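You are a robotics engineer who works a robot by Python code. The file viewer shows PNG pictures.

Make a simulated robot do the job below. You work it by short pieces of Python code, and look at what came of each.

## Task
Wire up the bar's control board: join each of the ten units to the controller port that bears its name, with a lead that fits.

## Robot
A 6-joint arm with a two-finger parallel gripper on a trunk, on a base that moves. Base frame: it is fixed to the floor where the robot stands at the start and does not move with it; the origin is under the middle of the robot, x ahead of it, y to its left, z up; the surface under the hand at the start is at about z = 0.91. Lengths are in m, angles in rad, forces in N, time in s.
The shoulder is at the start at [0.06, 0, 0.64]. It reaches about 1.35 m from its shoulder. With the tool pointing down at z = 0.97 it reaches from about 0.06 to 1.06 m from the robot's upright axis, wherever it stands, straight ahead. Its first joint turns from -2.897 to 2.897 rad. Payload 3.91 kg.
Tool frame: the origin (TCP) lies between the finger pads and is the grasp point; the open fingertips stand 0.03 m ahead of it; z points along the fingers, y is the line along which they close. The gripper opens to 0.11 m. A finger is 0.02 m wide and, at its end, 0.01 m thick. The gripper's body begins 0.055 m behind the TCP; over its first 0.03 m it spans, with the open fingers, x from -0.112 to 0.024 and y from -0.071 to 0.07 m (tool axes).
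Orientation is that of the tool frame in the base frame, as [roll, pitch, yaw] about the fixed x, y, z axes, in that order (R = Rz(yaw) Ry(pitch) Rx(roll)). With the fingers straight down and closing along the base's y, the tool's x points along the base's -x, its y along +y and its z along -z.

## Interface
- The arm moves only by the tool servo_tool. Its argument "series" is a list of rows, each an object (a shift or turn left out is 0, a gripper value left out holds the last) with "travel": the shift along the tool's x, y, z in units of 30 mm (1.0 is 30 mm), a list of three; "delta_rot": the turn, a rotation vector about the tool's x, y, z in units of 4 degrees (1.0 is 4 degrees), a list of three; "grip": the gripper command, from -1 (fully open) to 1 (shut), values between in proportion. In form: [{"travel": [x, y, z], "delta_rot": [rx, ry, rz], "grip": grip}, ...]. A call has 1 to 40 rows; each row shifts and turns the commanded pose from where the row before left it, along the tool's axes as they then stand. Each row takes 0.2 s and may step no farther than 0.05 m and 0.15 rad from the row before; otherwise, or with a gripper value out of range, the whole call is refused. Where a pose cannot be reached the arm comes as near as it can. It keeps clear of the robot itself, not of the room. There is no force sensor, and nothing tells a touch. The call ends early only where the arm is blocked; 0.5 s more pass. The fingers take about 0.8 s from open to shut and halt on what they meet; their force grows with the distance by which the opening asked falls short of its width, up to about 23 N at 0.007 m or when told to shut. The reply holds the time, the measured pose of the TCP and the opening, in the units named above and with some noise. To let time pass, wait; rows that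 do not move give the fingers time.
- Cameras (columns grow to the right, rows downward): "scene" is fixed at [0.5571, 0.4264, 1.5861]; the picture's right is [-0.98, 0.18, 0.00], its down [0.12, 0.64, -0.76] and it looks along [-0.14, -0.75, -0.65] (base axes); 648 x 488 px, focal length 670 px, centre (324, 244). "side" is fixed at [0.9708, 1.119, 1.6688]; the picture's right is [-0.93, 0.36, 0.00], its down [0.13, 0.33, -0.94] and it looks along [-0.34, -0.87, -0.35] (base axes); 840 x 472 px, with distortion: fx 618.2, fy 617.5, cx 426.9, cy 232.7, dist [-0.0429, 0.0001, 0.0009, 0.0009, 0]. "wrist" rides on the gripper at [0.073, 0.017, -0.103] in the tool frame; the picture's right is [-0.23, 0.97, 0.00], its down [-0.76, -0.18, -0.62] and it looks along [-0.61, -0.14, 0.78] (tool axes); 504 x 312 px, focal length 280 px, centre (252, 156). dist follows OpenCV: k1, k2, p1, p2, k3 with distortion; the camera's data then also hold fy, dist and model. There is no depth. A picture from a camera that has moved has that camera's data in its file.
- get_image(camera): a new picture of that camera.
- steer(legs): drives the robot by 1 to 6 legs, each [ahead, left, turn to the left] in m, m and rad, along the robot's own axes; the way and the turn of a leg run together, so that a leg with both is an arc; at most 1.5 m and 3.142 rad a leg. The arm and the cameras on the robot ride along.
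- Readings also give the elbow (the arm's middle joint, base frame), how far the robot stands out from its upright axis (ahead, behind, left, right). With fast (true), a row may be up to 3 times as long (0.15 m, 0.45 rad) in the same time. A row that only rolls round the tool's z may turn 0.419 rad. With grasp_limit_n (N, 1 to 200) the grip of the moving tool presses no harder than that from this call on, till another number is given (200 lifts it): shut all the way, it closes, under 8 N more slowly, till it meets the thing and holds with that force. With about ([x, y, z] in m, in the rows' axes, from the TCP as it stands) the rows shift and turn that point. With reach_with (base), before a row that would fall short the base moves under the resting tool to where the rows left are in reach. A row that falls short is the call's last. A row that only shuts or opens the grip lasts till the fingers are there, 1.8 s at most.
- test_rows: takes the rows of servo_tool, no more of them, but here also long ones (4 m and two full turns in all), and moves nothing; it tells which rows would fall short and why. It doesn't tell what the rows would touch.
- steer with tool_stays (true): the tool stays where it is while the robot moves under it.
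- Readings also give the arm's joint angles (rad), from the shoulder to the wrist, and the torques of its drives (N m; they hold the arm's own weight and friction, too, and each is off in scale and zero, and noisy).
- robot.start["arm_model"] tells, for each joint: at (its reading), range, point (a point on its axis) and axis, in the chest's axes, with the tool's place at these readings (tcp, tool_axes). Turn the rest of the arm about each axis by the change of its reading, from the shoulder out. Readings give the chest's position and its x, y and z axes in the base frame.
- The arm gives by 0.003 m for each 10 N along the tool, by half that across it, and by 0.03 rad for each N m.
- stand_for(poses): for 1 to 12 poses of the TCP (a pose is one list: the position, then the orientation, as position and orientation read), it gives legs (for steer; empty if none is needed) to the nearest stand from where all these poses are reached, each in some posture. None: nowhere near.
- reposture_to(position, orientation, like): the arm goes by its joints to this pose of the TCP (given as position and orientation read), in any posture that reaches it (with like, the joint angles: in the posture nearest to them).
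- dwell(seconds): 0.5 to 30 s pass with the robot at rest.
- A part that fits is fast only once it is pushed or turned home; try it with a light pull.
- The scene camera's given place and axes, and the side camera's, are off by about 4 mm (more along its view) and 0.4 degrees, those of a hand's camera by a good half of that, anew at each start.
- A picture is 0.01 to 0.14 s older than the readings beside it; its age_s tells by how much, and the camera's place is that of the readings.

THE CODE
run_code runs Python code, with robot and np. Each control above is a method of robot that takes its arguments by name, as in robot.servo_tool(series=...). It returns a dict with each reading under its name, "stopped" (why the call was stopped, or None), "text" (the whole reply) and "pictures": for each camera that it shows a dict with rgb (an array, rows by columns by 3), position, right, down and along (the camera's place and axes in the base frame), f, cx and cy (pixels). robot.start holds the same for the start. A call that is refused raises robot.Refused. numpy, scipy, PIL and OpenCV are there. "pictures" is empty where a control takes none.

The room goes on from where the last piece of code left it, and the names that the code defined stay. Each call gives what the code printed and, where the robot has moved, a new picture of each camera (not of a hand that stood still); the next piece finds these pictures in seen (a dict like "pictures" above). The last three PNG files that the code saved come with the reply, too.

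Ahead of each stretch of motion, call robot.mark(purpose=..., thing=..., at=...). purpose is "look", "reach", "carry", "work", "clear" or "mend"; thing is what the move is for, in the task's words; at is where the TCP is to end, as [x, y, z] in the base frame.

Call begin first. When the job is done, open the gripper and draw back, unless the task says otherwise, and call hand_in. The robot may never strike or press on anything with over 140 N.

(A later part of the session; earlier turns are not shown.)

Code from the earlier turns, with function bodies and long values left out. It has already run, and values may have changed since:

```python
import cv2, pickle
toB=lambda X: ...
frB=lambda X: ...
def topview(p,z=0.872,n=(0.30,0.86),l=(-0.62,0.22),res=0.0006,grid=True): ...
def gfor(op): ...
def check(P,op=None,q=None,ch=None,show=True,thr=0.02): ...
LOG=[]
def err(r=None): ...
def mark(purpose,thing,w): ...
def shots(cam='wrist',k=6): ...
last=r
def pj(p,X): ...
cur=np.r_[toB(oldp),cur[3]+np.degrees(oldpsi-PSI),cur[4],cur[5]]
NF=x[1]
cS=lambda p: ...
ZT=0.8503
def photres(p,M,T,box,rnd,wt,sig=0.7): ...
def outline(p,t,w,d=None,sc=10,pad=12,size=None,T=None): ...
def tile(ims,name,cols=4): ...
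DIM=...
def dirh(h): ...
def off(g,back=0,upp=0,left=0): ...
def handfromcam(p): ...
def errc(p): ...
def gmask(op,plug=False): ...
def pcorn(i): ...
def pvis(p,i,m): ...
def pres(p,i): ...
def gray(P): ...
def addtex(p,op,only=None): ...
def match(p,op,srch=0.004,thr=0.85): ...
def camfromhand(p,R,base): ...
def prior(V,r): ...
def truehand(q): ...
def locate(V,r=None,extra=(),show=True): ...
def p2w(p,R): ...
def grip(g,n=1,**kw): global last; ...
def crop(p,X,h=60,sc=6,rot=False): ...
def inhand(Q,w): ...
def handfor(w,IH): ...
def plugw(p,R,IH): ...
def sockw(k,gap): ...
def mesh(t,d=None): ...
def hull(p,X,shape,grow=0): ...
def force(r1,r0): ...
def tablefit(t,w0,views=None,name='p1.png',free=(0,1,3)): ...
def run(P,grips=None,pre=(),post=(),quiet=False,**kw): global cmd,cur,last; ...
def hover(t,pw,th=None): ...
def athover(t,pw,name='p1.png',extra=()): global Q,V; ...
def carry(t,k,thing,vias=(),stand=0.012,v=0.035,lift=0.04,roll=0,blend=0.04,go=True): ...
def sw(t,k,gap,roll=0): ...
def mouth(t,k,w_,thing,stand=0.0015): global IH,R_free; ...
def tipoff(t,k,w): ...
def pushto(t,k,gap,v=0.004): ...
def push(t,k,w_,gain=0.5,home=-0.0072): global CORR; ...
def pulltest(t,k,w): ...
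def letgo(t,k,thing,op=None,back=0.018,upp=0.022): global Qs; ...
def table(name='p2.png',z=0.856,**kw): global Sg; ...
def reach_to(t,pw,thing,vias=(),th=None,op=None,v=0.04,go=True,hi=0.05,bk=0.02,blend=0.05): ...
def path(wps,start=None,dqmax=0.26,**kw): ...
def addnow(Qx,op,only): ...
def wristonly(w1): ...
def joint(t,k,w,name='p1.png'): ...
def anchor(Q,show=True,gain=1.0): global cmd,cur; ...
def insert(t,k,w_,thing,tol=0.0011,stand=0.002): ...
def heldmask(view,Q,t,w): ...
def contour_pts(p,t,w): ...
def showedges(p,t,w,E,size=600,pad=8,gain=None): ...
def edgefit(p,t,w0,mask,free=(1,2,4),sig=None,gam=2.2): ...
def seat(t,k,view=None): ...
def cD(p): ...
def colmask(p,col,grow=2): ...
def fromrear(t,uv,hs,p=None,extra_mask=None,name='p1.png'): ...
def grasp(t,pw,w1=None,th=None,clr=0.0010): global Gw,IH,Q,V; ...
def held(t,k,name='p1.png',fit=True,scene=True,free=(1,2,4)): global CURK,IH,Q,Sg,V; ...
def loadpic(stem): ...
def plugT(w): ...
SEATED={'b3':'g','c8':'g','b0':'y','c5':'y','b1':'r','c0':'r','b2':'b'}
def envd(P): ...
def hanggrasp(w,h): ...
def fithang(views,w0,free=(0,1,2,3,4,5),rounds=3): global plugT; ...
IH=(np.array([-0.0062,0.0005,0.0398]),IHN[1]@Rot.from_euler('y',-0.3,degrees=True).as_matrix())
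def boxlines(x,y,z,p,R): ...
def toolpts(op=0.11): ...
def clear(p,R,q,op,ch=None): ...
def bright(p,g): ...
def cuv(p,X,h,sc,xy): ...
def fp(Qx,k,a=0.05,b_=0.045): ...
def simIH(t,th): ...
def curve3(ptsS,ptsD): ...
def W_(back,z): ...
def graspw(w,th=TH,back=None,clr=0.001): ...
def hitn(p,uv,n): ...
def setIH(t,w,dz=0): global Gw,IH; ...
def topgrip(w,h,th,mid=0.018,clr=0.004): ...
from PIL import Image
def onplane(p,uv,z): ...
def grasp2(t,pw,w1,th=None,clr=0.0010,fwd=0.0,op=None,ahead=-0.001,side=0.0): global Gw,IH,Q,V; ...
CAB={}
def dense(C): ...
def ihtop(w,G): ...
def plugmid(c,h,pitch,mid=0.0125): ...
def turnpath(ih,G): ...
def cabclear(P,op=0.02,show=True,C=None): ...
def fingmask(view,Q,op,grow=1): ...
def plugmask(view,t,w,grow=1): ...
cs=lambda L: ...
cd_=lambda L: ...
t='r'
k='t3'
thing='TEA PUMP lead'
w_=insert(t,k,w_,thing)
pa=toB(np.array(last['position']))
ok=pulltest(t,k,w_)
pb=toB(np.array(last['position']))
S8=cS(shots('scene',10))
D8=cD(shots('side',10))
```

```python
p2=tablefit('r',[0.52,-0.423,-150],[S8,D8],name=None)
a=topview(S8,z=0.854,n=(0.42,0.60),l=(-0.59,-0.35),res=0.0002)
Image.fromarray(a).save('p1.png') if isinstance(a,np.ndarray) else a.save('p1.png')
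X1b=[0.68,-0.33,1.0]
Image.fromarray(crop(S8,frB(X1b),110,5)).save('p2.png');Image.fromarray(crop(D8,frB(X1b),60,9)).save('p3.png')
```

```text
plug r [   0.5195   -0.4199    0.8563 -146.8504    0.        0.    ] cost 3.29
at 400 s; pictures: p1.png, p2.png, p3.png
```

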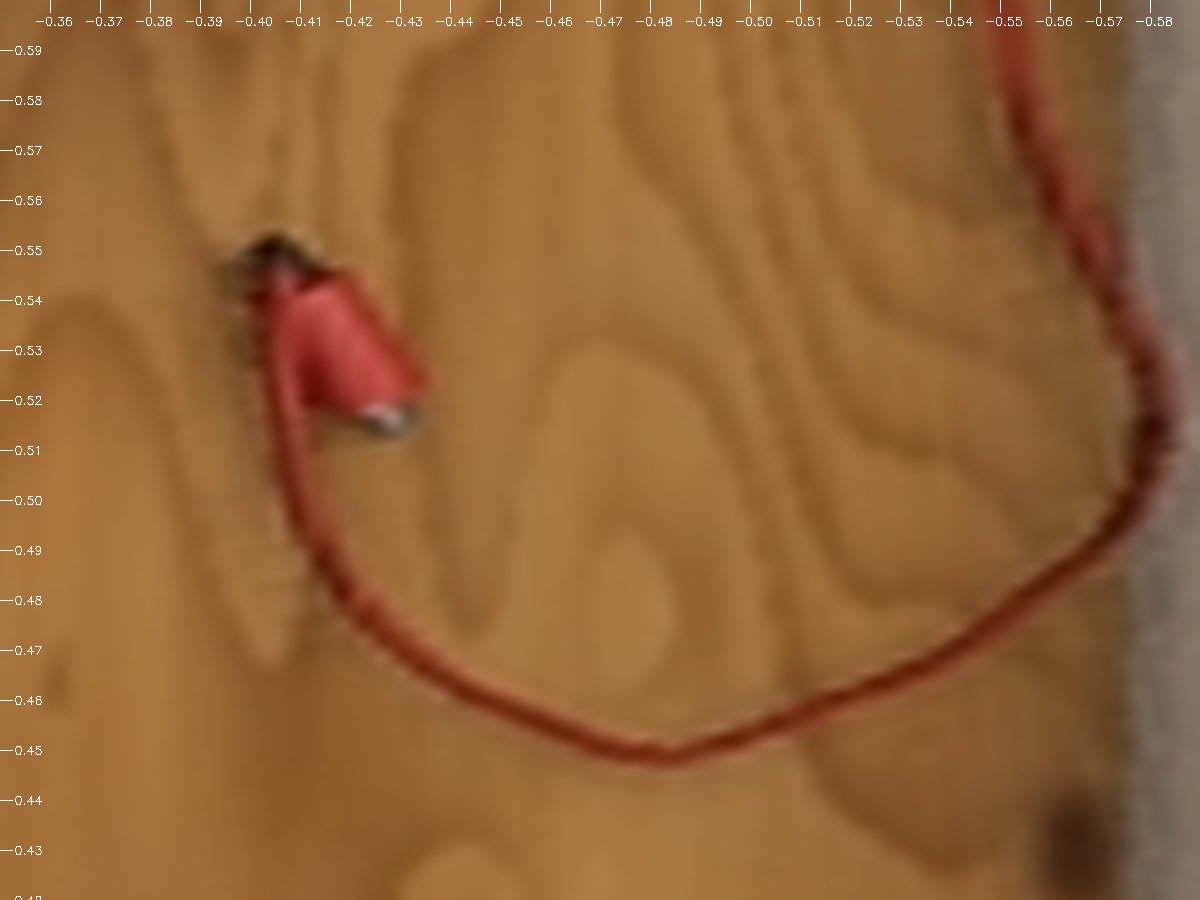

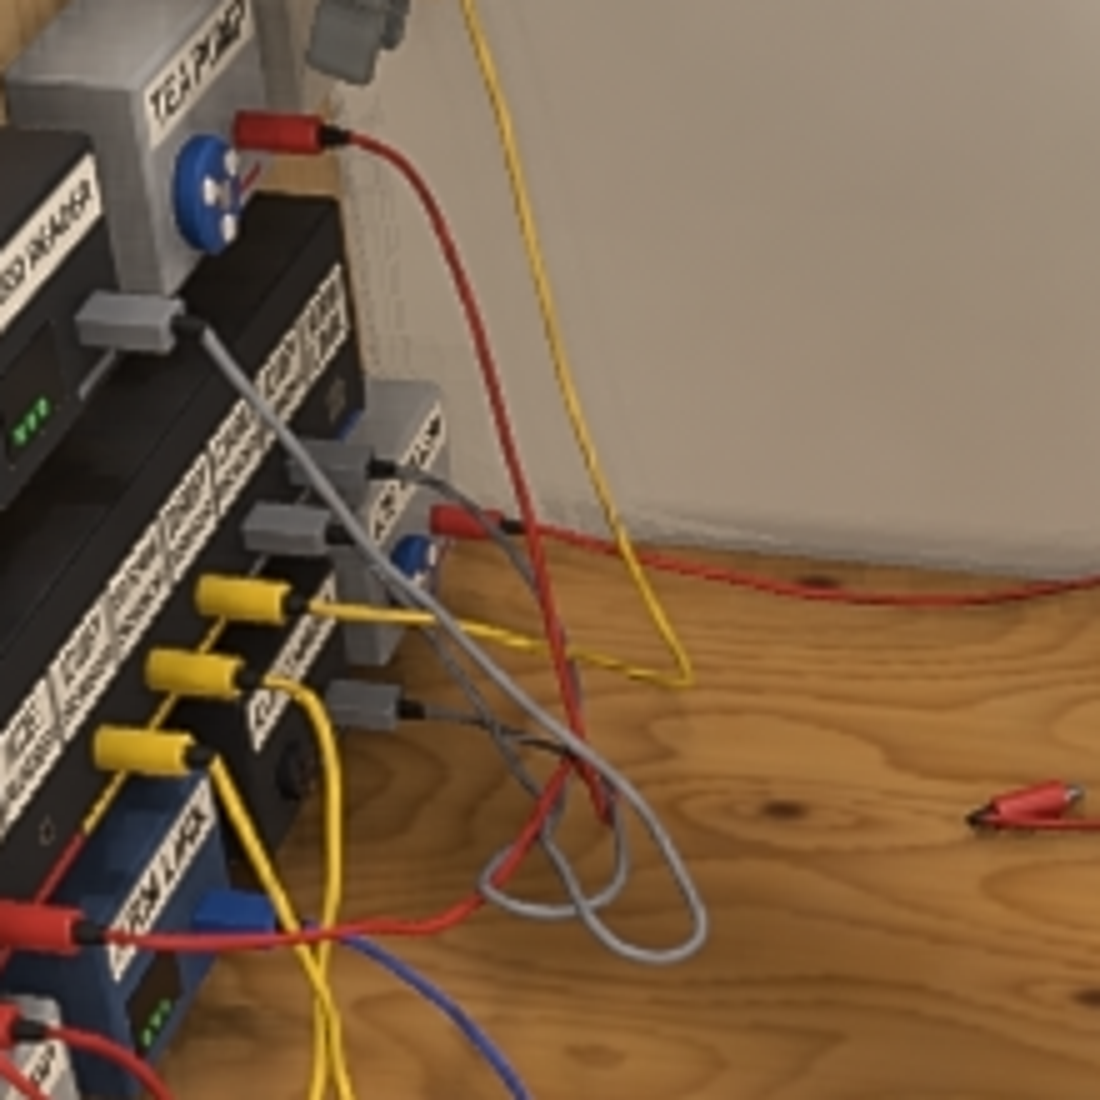

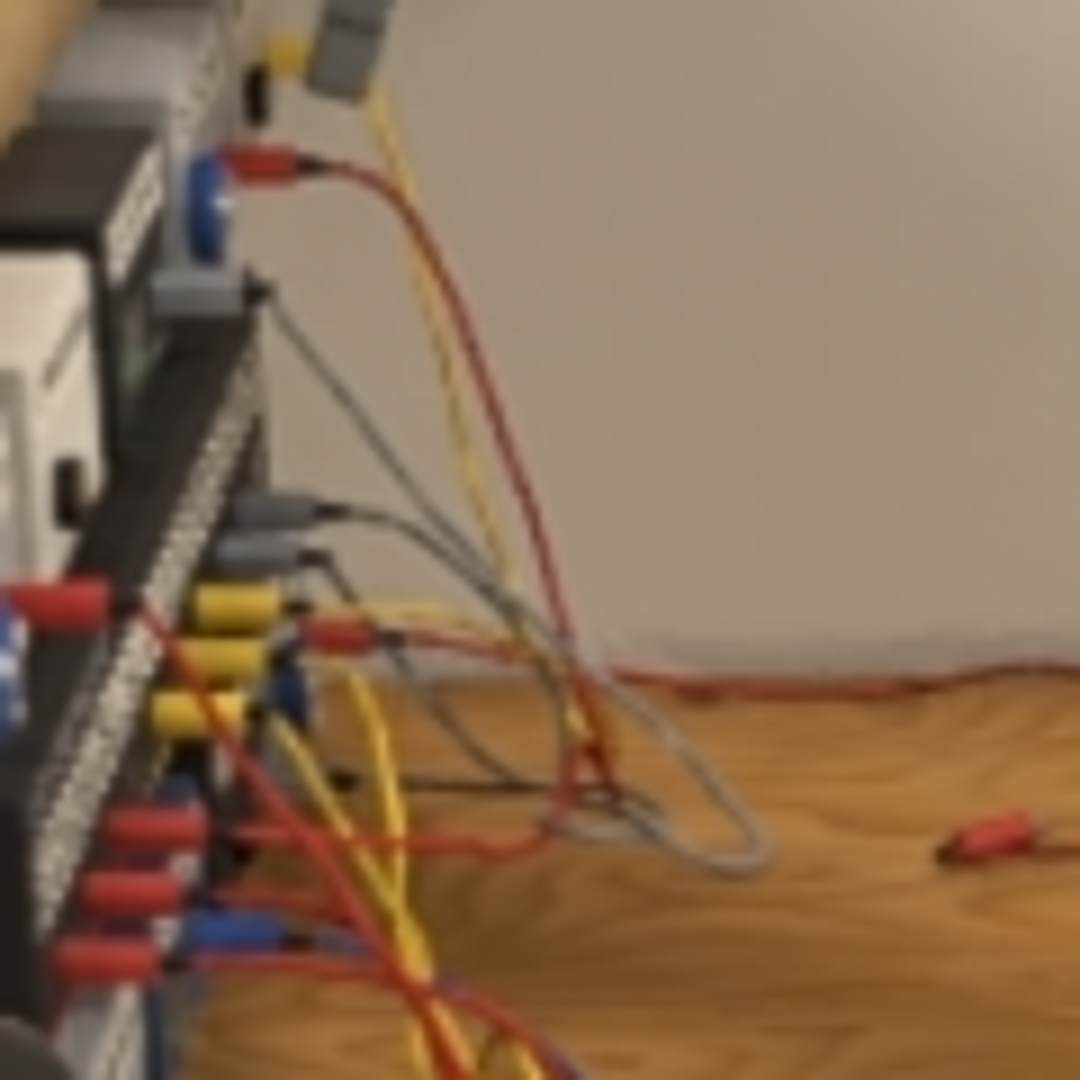

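```python
cs=lambda L:[cuv(S8,X1b,110,5,x) for x in L];cd_=lambda L:[cuv(D8,X1b,60,9,x) for x in L]
CAB['t3']=curve3(cs([(352,138),(400,162),(440,225),(480,340),(520,480),(550,620),(575,730),(605,815)]),cd_([(335,166),(390,190),(440,265),(490,390),(535,520),(570,650),(600,750),(612,800)]))
CAB['t2']=curve3(cs([(203,332),(290,445),(380,565),(480,665),(570,740),(640,810),(690,895),(700,940),(660,962)]),cd_([(268,295),(370,430),(480,565),(570,660),(640,712),(710,790),(765,850),(730,872)]))
CAB['c7']=curve3(cs([(660,962),(600,935),(560,860),(520,770),(470,690),(420,610),(358,540)]),cd_([(730,872),(690,858),(640,820),(560,795),(490,765),(420,690),(330,565)]))
CAB['c2']=curve3(cs([(110,937),(220,942),(330,935),(430,925),(480,895),(530,830),(570,760)]),cd_([(235,832),(330,838),(450,845),(500,855),(550,830),(572,790),(585,740)]))
CAB['t4']=curve3(cs([(470,5),(515,170),(560,370),(620,530),(688,675)]),cd_([(378,105),(430,290),(470,470),(520,620),(580,720),(610,765)]))
CAB['c8']=curve3(cs([(395,467),(450,488),(500,535),(545,600),(572,680)]),cd_([(345,512),(410,530),(480,585),(540,655),(565,710),(565,790)]))
CAB['b3']=curve3(cs([(425,712),(500,730),(570,750),(615,820),(618,885),(560,912),(490,890)]),cd_([(360,782),(480,785),(580,790),(640,800),(660,825),(620,838),(555,825)]))
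for k_ in['t3','t2','c7','c2','t4','c8','b3']:print(k_,CAB[k_].round(3).tolist())
for kk,tt in(('c3','r'),('c9','b')):
    for th in(51,53.5):
        A=handfor(sockw(kk,0),simIH(tt,th));print(kk,th,end=' ');cabclear([off(A,x,0) for x in(0,0.02,0.04,0.07,0.1)])
```

```text
t3 [[0.748, -0.373, 1.121], [0.735, -0.379, 1.112], [0.719, -0.365, 1.098], [0.702, -0.345, 1.069], [0.686, -0.323, 1.031], [0.672, -0.299, 0.994], [0.662, -0.286, 0.96], [0.655, -0.285, 0.928]]
t2 [[0.753, -0.248, 1.117], [0.73, -0.245, 1.084], [0.703, -0.236, 1.049], [0.677, -0.243, 1.012], [0.652, -0.248, 0.983], [0.63, -0.245, 0.961], [0.608, -0.223, 0.946], [0.6, -0.199, 0.948], [0.607, -0.182, 0.951]]
c7 [[0.61, -0.19, 0.944], [0.627, -0.186, 0.955], [0.653, -0.229, 0.949], [0.689, -0.302, 0.93], [0.716, -0.334, 0.939], [0.736, -0.349, 0.96], [0.752, -0.341, 0.991]]
c2 [[0.751, -0.112, 0.994], [0.723, -0.124, 0.987], [0.699, -0.148, 0.974], [0.68, -0.181, 0.956], [0.671, -0.203, 0.952], [0.688, -0.303, 0.904], [0.714, -0.427, 0.846]]
t4 [[0.753, -0.521, 1.102], [0.737, -0.499, 1.054], [0.722, -0.484, 0.982], [0.705, -0.489, 0.913], [0.673, -0.459, 0.869]]
c8 [[0.753, -0.386, 0.993], [0.735, -0.388, 0.986], [0.714, -0.377, 0.976], [0.694, -0.36, 0.962], [0.677, -0.331, 0.949]]
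b3 [[0.752, -0.381, 0.894], [0.72, -0.371, 0.897], [0.689, -0.356, 0.902], [0.648, -0.276, 0.932], [0.634, -0.228, 0.944], [0.634, -0.171, 0.974], [0.654, -0.167, 0.983]]
c3 51 {('fing', 'c4'): (0.021, 2), ('fing', 'c2'): (0.013, 2), ('body', 't2'): (0.025, 0), ('fing', 'b3'): (0.017, 4)}
c3 53.5 {('fing', 'c4'): (0.021, 2), ('fing', 'c2'): (0.013, 2), ('body', 't2'): (0.025, 0), ('fing', 'b3'): (0.017, 4)}
c9 51 {('fing', 'c8'): (0.018, 2), ('body', 't4'): (0.026, 0), ('body', 't3'): (0.012, 0), ('brown', 't3'): (0.029, 1)}
c9 53.5 {('fing', 'c8'): (0.018, 2), ('body', 't4'): (0.027, 0), ('body', 't3'): (0.014, 0), ('brown', 't3'): (0.029, 1)}
at 400 s; pictures: none, as the robot has not moved
```

```python
for i,(c,r) in enumerate(LOG):
    if r['opening']<0.006:
        for j in(i-1,i,i+1):
            c2,r2=LOG[j];print(j,r2['t'],c2.round(4),'tip over table %.1f'%((toB(np.array(r2['position']))[2]-0.03*np.cos(np.radians(c2[4]))-0.01*abs(np.sin(np.radians(c2[4])))-ZT)*1e3),r2['opening'])
        print()
```

```text
70 155.7 [  0.4318  -0.402    0.8993 -90.       0.       0.    ] tip over table 20.1 0.0259
71 157.3 [  0.4318  -0.402    0.8813 -90.       0.       0.    ] tip over table 2.8 0.0035
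72 159.6 [  0.34   -0.402   0.897 -90.      0.      0.   ] tip over table 16.4 0.0035

71 157.3 [  0.4318  -0.402    0.8813 -90.       0.       0.    ] tip over table 2.8 0.0035
72 159.6 [  0.34   -0.402   0.897 -90.      0.      0.   ] tip over table 16.4 0.0035
73 162.0 [  0.25   -0.402   0.905 -90.      0.      0.   ] tip over table 25.5 0.0035

72 159.6 [  0.34   -0.402   0.897 -90.      0.      0.   ] tip over table 16.4 0.0035
73 162.0 [  0.25   -0.402   0.905 -90.      0.      0.   ] tip over table 25.5 0.0035
74 167.5 [  0.262  -0.402   0.86  -90.      0.      0.   ] tip over table -18.1 0.0035

73 162.0 [  0.25   -0.402   0.905 -90.      0.      0.   ] tip over table 25.5 0.0035
74 167.5 [  0.262  -0.402   0.86  -90.      0.      0.   ] tip over table -18.1 0.0035
75 169.9 [  0.3   -0.41   0.95 -75.    10.     0.  ] tip over table 70.2 0.0242

113 252.7 [   0.6268   -0.1098    0.92   -116.        0.        0.    ] tip over table 39.5 0.02
114 254.7 [   0.6268   -0.1098    0.898  -116.        0.        0.    ] tip over table 17.6 0.0033
115 257.2 [   0.535   -0.107    0.941 -135.       0.       0.   ] tip over table 59.3 0.0033

114 254.7 [   0.6268   -0.1098    0.898  -116.        0.        0.    ] tip over table 17.6 0.0033
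115 257.2 [   0.535   -0.107    0.941 -135.       0.       0.   ] tip over table 59.3 0.0033
116 259.6 [   0.5615   -0.0646    0.891  -135.        0.        0.    ] tip over table 10.2 0.0033

115 257.2 [   0.535   -0.107    0.941 -135.       0.       0.   ] tip over table 59.3 0.0033
116 259.6 [   0.5615   -0.0646    0.891  -135.        0.        0.    ] tip over table 10.2 0.0033
117 261.3 [   0.5588   -0.0688    0.925  -135.        0.        0.    ] tip over table 42.8 0.0224
at 400 s; pictures: none, as the robot has not moved
```

```python
thing='ICE AUGER lead';t='r'
G=np.array([0.488,-0.416,ZT+0.0307,28,0,0]);Hv=off(G,0,0.022)
P=path([[0.62,-0.385,1.15,5,14,0],off(Hv,0,0.06),Hv],v=0.045,blend=0.06);res=check(P,op=0.019,thr=0.02);cabclear(P)
mark('reach',thing,G);run(P,grips=gfor(0.015))
V=shots();Q=locate(V);Sg=cS(shots('scene',6))
im=Q['rgb'].astype(float);Image.fromarray(np.clip(im[0:170,130:390],0,255).astype('uint8')[::-1,::-1]).resize((1300,850),Image.BICUBIC).save('p1.png')
p,R=truehand(Q);print(p2w(p,R))
```

```text
rows 12 jmargin 0.47 dq 0.10 q [ 1.16  0.05  0.    1.82 -0.    1.26 -1.28] {}
{('fing', 't3'): (0.028, 0)}
t 402.8 cur [ 0.488 -0.416  0.903 28.     0.     0.   ] err mm [-0.3 -1.8  1.9] deg [-0.32  0.28 -0.18] op 0.0148
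locate: no features
[ 0.4882 -0.417   0.9045 27.8453 -0.3721 -0.0899]
at 403 s; pictures: scene, wrist, side, p1.png
```

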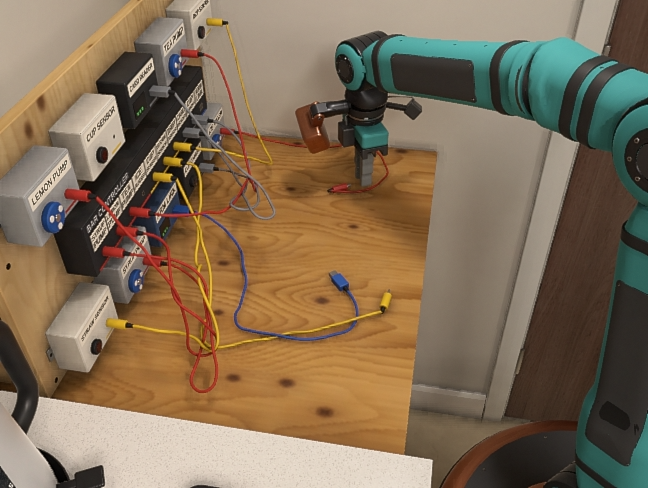

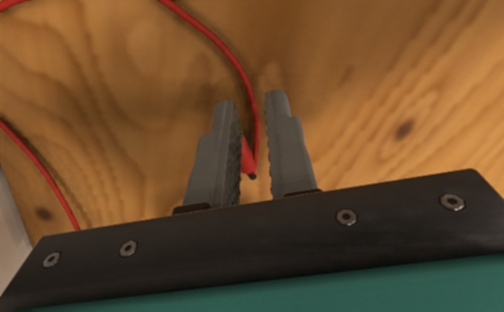

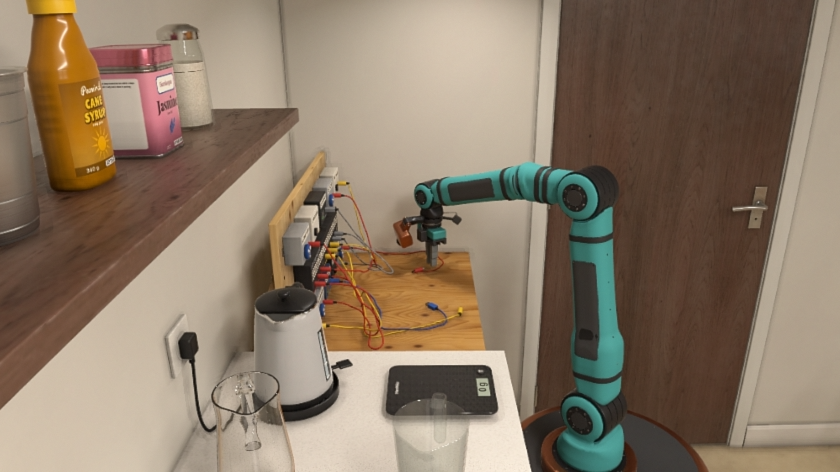

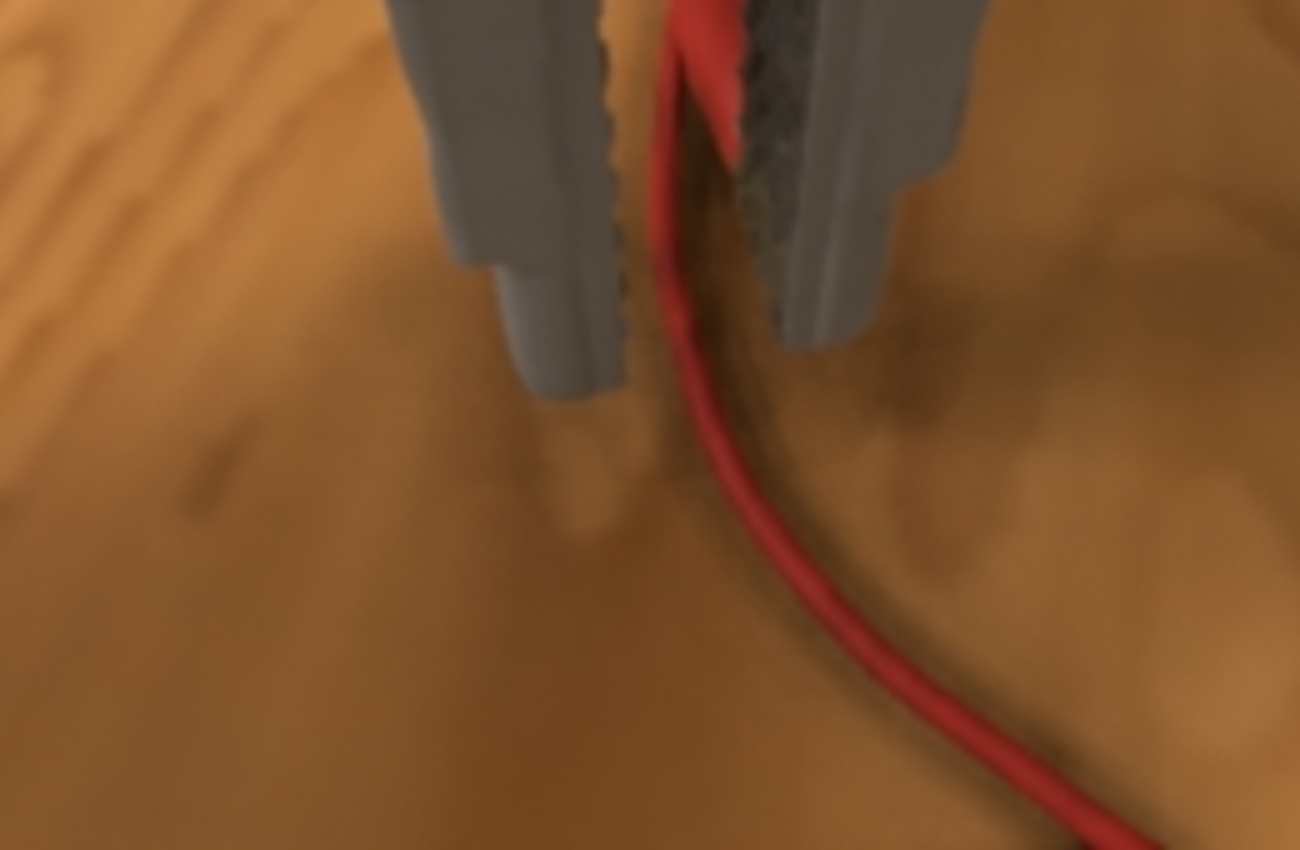

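```python
def redline(im,v,u0,u1):
    row=im[v,u0:u1];s=np.clip(row[:,0]-2.2*row[:,1],0,None)**2;return u0+(s*np.arange(u1-u0)).sum()/max(s.sum(),1e-9)
Si=S8['rgb'].astype(float);pts=[]
for v in range(20,140,10):
    u=redline(im,v,180,262 if v<130 else 262);best=None
    for z in np.arange(0.0,0.014,0.0005):
        X=onplane(Q,(u,v),ZT+z);uv=pj(S8,frB(X))[0];c=cv2.getRectSubPix(Si.astype('f4'),(1,1),(float(uv[0]),float(uv[1])))[0,0];s=c[0]-2.2*c[1]
        if best is None or s>best[0]:best=(s,z,X)
    d=best[2]-G[:3];print(v,'z %.1f'%(best[1]*1e3),best[2][:2].round(4),'along %.1f left %.1f'%(d@dirh(28)*1e3,d@dirh(118)*1e3))
d=p2[:3]+0.009*dirh(p2[3])-G[:3];print('pin tip along %.1f left %.1f'%(d@dirh(28)*1e3,d@dirh(118)*1e3))
```

```text
20 z 0.5 [ 0.4576 -0.4577] along -46.4 left -22.6
30 z 0.0 [ 0.4608 -0.4504] along -40.1 left -17.6
40 z 2.0 [ 0.4637 -0.4434] along -34.4 left -12.8
50 z 1.0 [ 0.4679 -0.4376] along -27.9 left -9.7
60 z 2.0 [ 0.4718 -0.4321] along -21.9 left -6.6
70 z 0.5 [ 0.4769 -0.4271] along -15.0 left -4.6
80 z 0.5 [ 0.482  -0.4228] along -8.4 left -3.2
90 z 0.0 [ 0.4878 -0.419 ] along -1.6 left -2.6
100 z 1.5 [ 0.4931 -0.4159] along 4.5 left -2.3
110 z 1.0 [ 0.4996 -0.4125] along 11.9 left -2.4
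120 z 2.0 [ 0.5058 -0.4096] along 18.7 left -2.7
130 z 3.0 [ 0.5124 -0.4075] along 25.6 left -3.9
pin tip along 17.0 left -19.0
at 403 s; pictures: none, as the robot has not moved
```

```python
anchor(Q,False);G=off(G,0,-0.0004,-0.0026)
run(path([off(G,0,0.01),G],v=0.012,blend=0.004),post=[{},{'grip':1.0}])
print('tip over table %.1f'%((toB(np.array(last['position']))[2]-0.03-ZT)*1e3))
assert 0.002<last['opening']<0.005
Wl=np.array([0.495,-0.345,ZT+0.03+0.072,38,0,0]);We=np.array([0.452,-0.378,ZT+0.03+0.008,38,0,0])
P=path([off(cur,0,0.045),Wl],v=0.02,blend=0.03);check(P,thr=0.01);cabclear(P)
mark('carry',thing,We);run(P)
Sg=cS(shots('scene',4));Dg=cD(shots('side',4));X=frB([0.52,-0.34,0.90])
tile([crop(Sg,X,40,8),crop(Dg,X,26,12)],'p1.png',2)
```

```text
t 404.6 cur [ 0.4892 -0.4183  0.8806 28.      0.      0.    ] err mm [-1.6  0.9  0.4] deg [-0.19  0.03  0.34] op 0.0032
tip over table 0.7
rows 9 jmargin 0.66 dq 0.03 q [ 1.06 -0.03  0.    1.83 -0.    1.34 -1.35] {('fing', 'table'): (0.0064, 0)}
{}
t 406.9 cur [ 0.495  -0.345   0.9523 38.      0.      0.    ] err mm [-1.9 -0.4 -0.6] deg [0.28 0.07 0.19] op 0.0032
at 407 s; pictures: scene, wrist, side, p1.png
```

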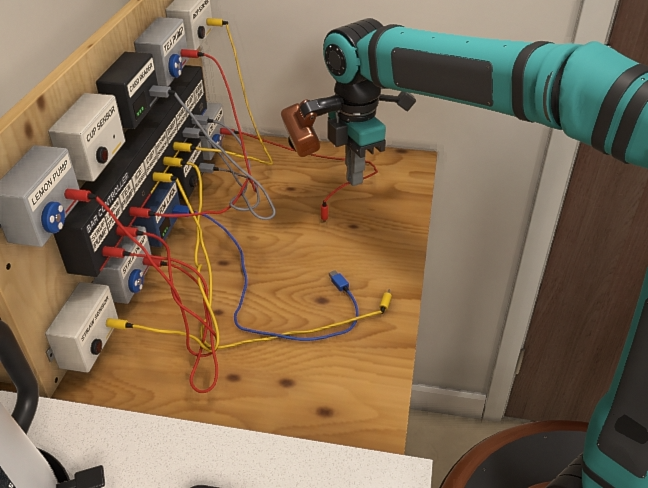

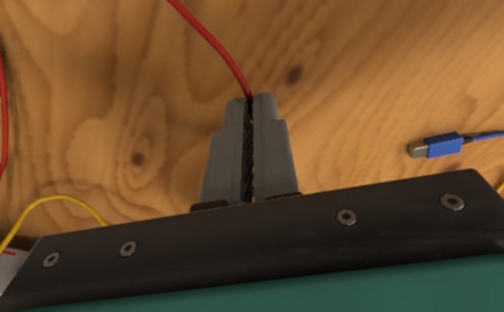

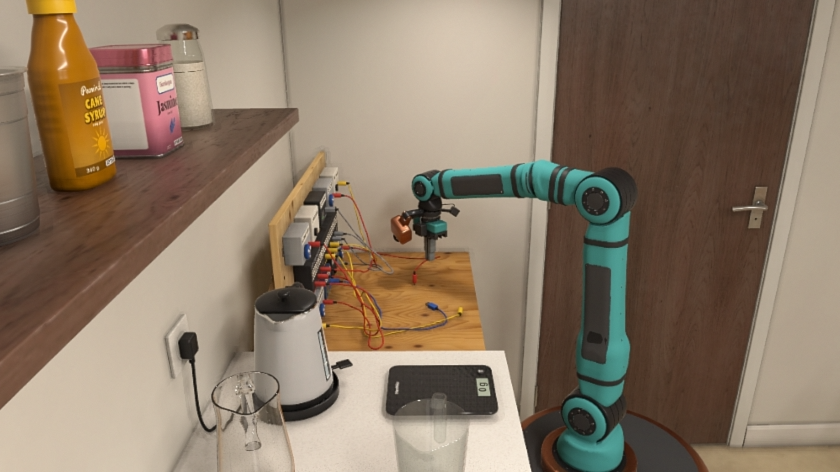

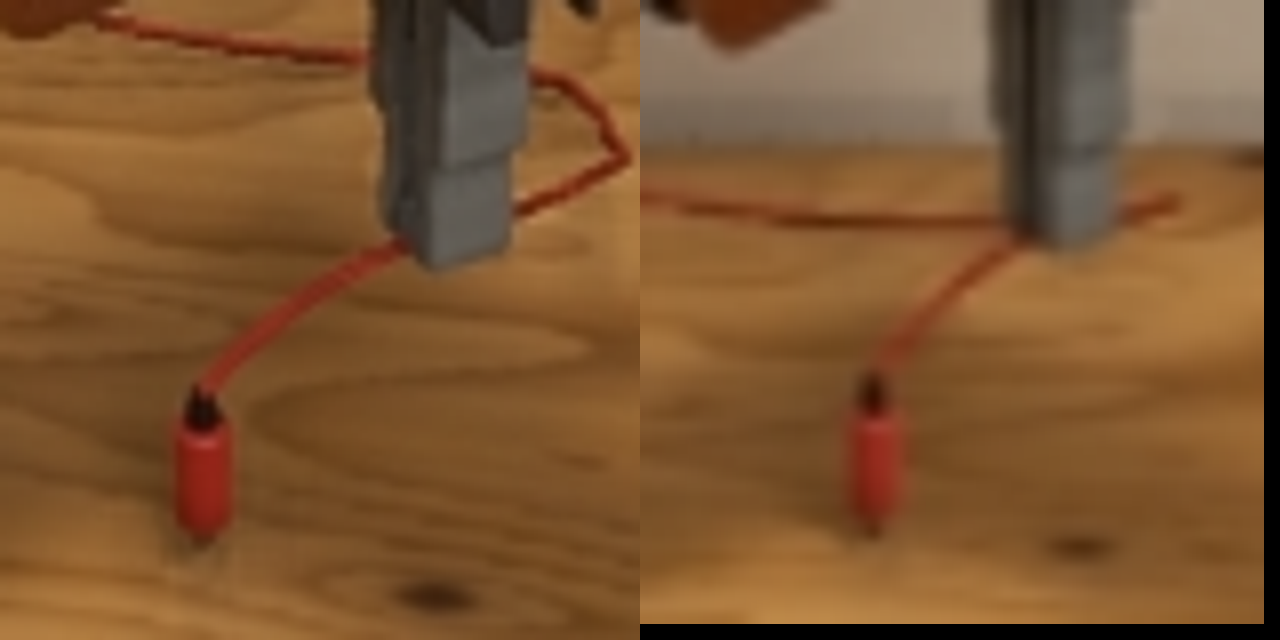

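```python
We=off(cur,0.060,-0.067);P=path([off(cur,0.030,-0.024),We],v=0.015,blend=0.02);check(P,thr=0.01);run(P)
table();Dg=cD(shots('side',6))
```

```text
rows 9 jmargin 0.62 dq 0.02 q [ 1.16 -0.03  0.    1.95 -0.    1.22 -1.46] {('fing', 'table'): (0.005, 8)}
t 409.5 cur [ 0.4477 -0.3819  0.8853 38.      0.      0.    ] err mm [-1.1 -0.3  0.5] deg [-0.06  0.02  0.31] op 0.0032
at 410 s; pictures: scene, wrist, side, p2.png
```

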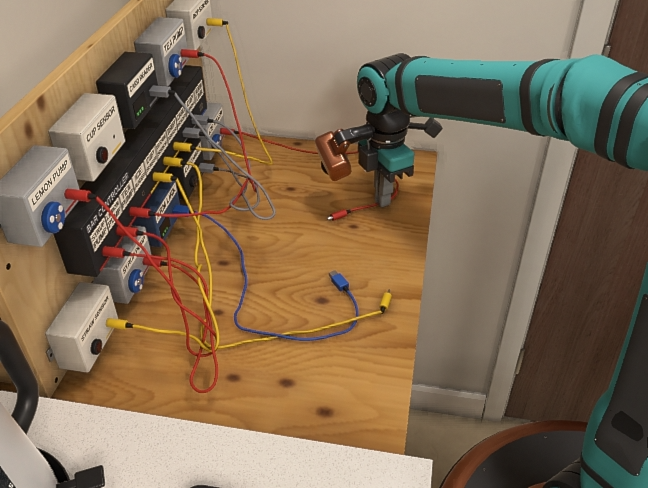

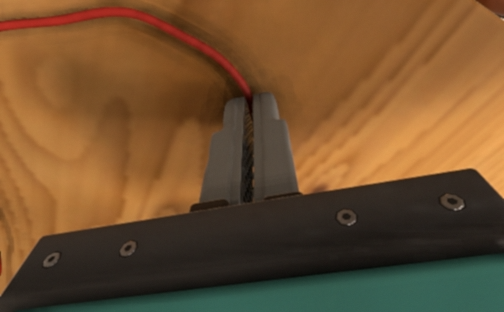

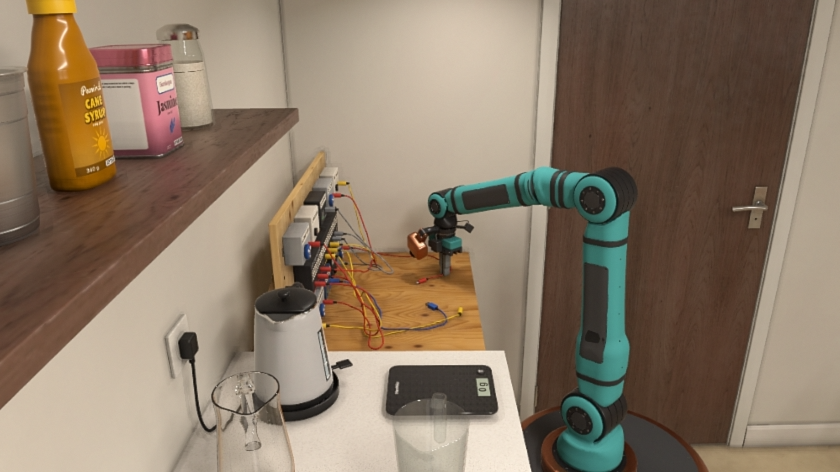

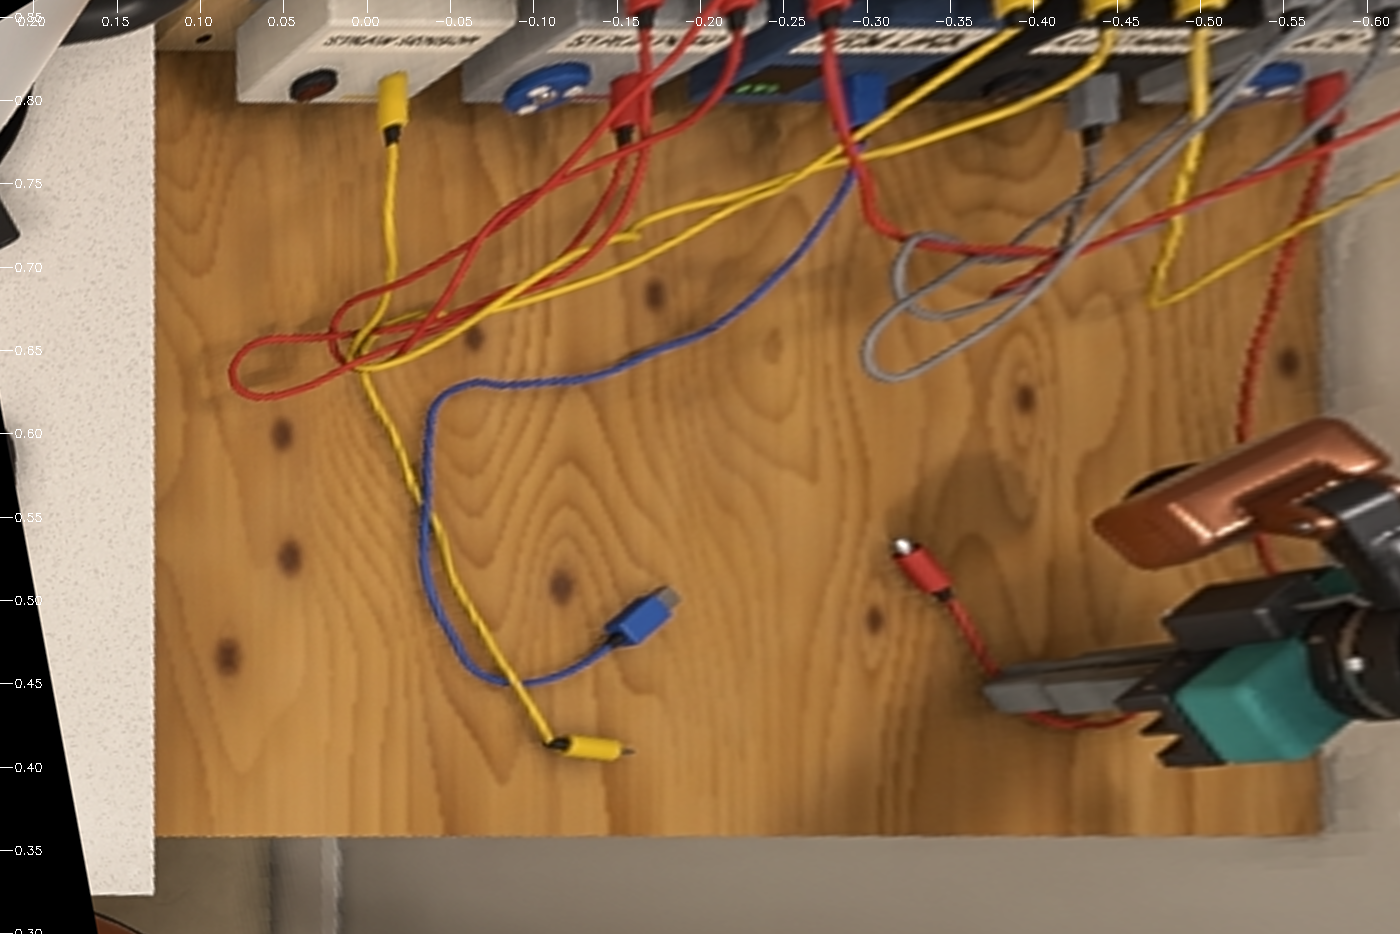

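```python
TH=52.5;pw=tablefit(t,[0.528,-0.324,42],[Sg,Dg],name=None)
G,Hv=hover(t,pw)
P=path([off(cur,0,0.025),off(Hv,0.012,0.012),Hv],v=0.03,wv=0.12,blend=0.02);res=check(P,op=0.024,thr=0.02);cabclear(P)
assert res[0]>0.02
mark('reach',thing,G);run(P,pre=[{'grip':gfor(0.024)}])
Sg=cS(shots('scene',6));Dg=cD(shots('side',6));V=shots();Q=locate(V);Sg['mask']=fingmask(Sg,Q,last['opening']);Dg['mask']=fingmask(Dg,Q,last['opening'])
pw=tablefit(t,pw,[Sg,Dg],name=None)
w1=athover(t,pw,extra=[outline(Sg,t,pw,size=560,pad=20)])
```

```text
plug r [ 0.5292 -0.3222  0.8563 41.1106  0.      0.    ] cost 1.58
rows 11 jmargin 0.55 dq 0.12 q [ 1.35  0.03  0.    2.01  0.93  1.38 -2.03] {('fing', 'table'): (0.0153, 0)}
{}
t 412.9 cur [ 0.4963 -0.351   0.8955 41.1106 52.5     0.    ] err mm [-1.9  0.2  0.3] deg [ 0.3  -0.1   0.27] op 0.0241
locate: 10 feats, med 0.17 px, shift from readings [ 0.3 -0.4  0. ] [-0.05 -0.02  0.01]
plug r [  0.5319  -0.3279   0.8563 -11.0291   0.       0.    ] cost 1.38
locate: 10 feats, med 0.18 px, shift from readings [ 0.3 -0.4  0. ] [-0.05 -0.02  0.01]
wrist fit: along 1.7 left 3.5 mm, heading -9.1 (1.9) cost 3.66 | hand-cmd [-1.5 -0.   0.2]
at 413 s; pictures: scene, wrist, side, p1.png
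```

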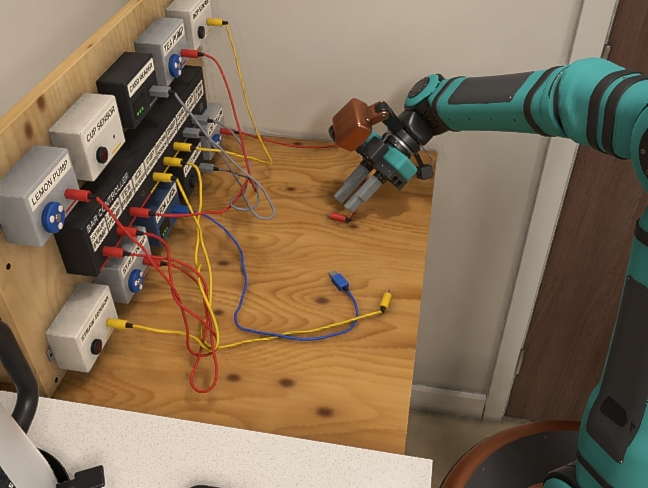

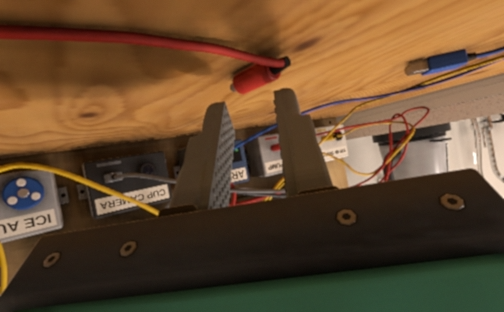

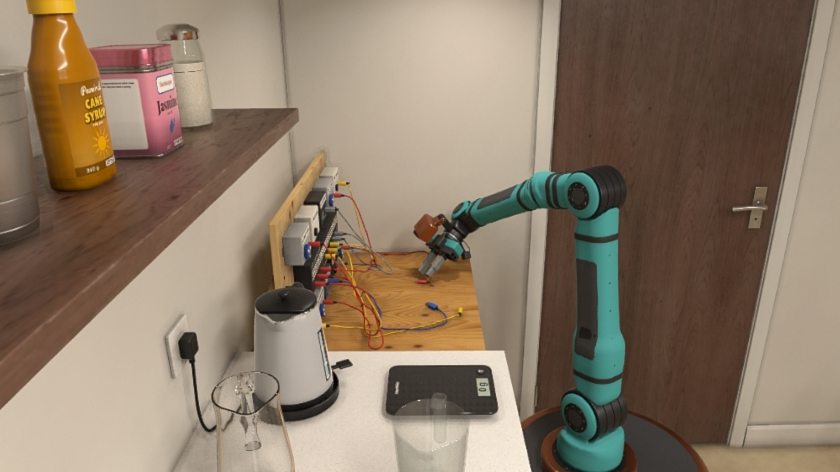

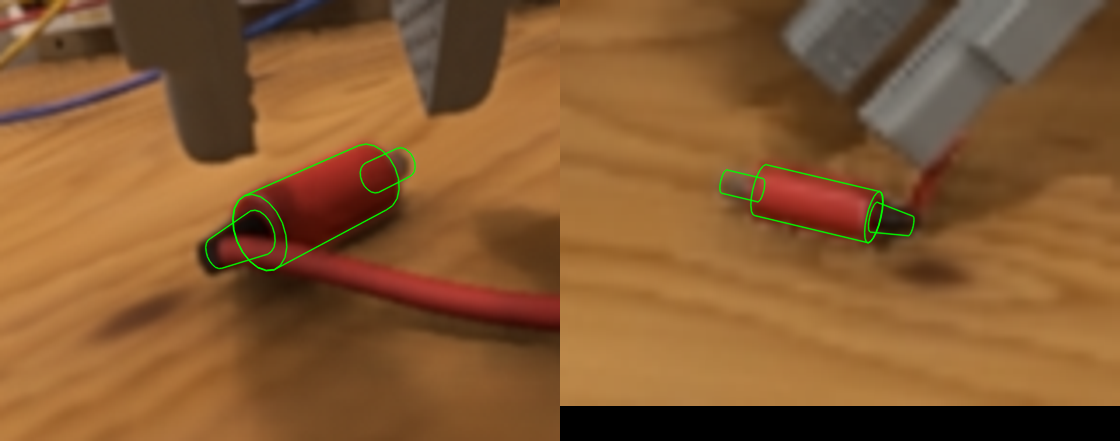

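```python
im=Q['rgb'].astype(float)
for u in range(270,60,-30):
    col=im[20:70,u];s=np.clip(col[:,0]-2.3*col[:,1],0,None)**2;v=20+(s*np.arange(50)).sum()/s.sum()
    X=onplane(Q,(u,v),ZT+0.004)-pw[:3];print('(%.0f %.0f)'%(X@dirh(pw[3])*1e3,X@dirh(pw[3]+90)*1e3),end=' ')
anchor(Q,False);G,Hv=hover(t,pw);P=path([Hv],v=0.03,wv=0.13);res=check(P,thr=0.02);assert res[0]>0.02
mark('reach',thing,G);run(P)
w1=athover(t,pw)
```

```text
(-28 -0) (-32 -26) (-34 -45) (-33 -58) (-32 -70) (-31 -80) (-29 -88) rows 10 jmargin 0.28 dq 0.11 q [ 1.21 -0.24  0.    2.28  1.08  0.57 -1.44] {('fing', 'table'): (0.019, 9)}
t 415.5 cur [  0.489   -0.3196   0.8955 -11.0291  52.5      0.    ] err mm [ 0.5  0.3 -0.1] deg [-0.2  -0.    0.08] op 0.0241
locate: 10 feats, med 0.09 px, shift from readings [ 1.  -0.   0.2] [-0.1  -0.05 -0.18]
wrist fit: along 4.1 left 1.5 mm, heading -8.4 (2.6) cost 1.62 | hand-cmd [0.9 0.2 0.4]
at 416 s; pictures: scene, wrist, side, p1.png
```

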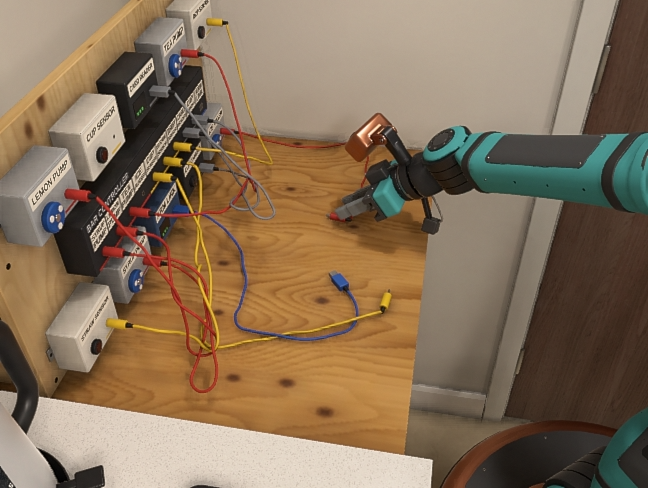

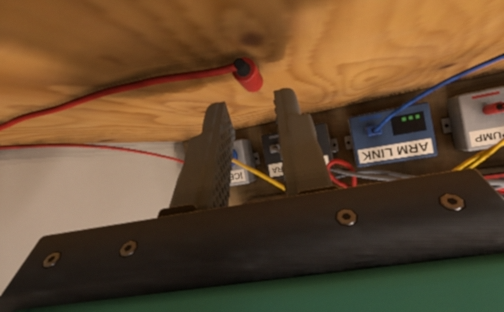

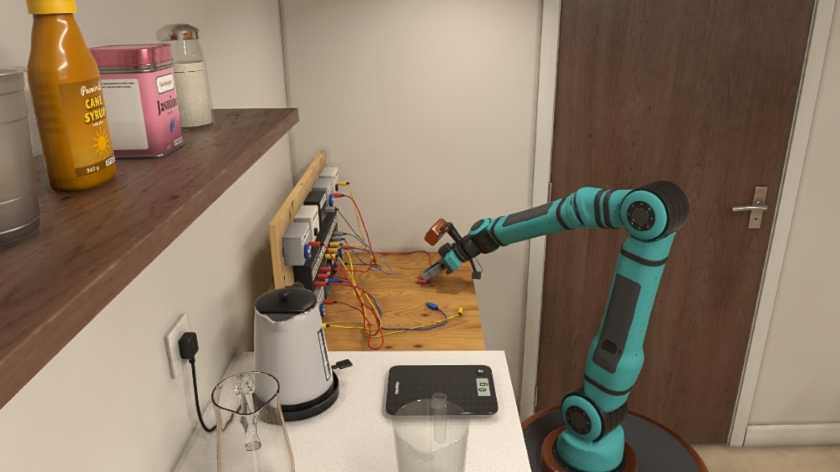

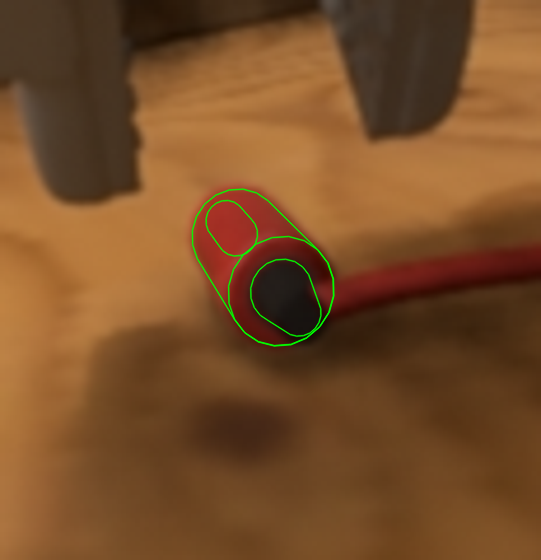

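```python
grasp(t,pw,w1);k='c3'
A=handfor(sockw(k,DIM[t]['tl']+0.012),IH);A[3]-=360*round(A[3]/360);print(A)
W=[off(cur,0,0.035),[0.505,-0.20,0.945,-3,A[4],0],[0.545,-0.148,1.01,0,A[4],0],off(A,0.09,0.003,0.003)]
P=path(W,v=0.03,blend=0.04);res=check(P,thr=0.02);cabclear(P);assert res[0]>0.02
mark('carry',thing,A);run(P)
S8=cS(shots('scene',8));D8=cD(shots('side',8));Sg,Dg=S8,D8
X1b=[0.64,-0.30,0.93]
Image.fromarray(crop(S8,frB(X1b),110,5)).save('p2.png');Image.fromarray(crop(D8,frB(X1b),60,9)).save('p3.png')
```

```text
height corr 0.2 mm
rows 4 jmargin 0.28 dq 0.03 q [ 1.2  -0.21  0.    2.29  1.14  0.58 -1.52] {}
t 417.3 cur [ 0.497  -0.3203  0.8777 -9.2222 52.5     0.    ] err mm [-1.6 -0.1 -0.4] deg [-0.16  0.22 -0.  ] op 0.0116
locate: 10 feats, med 0.12 px, shift from readings [ 1.3 -0.1  0.2] [-0.07 -0.07 -0.15]
anchor: off by [-0.2 -0.4  0.1] [-0.08 -0.17 -0.34]
in hand [-0.006   0.0006  0.0407] opening 0.0116
[ 0.7311 -0.1559  1.0163  0.0018 52.0251  0.    ]
rows 14 jmargin 0.29 dq 0.09 q [ 0.75 -0.22  0.    2.03  0.6   0.55 -0.78] {('fing', 'table'): (0.011, 0)}
{('fing', 'b3'): (0.01, 12)}
t 420.6 cur [ 0.6411 -0.1529  1.0193  0.0018 52.0251  0.    ] err mm [-1.1  0.   1.2] deg [ 0.37 -0.23 -0.02] op 0.0116
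at 421 s; pictures: scene, wrist, side, p2.png, p3.png
```

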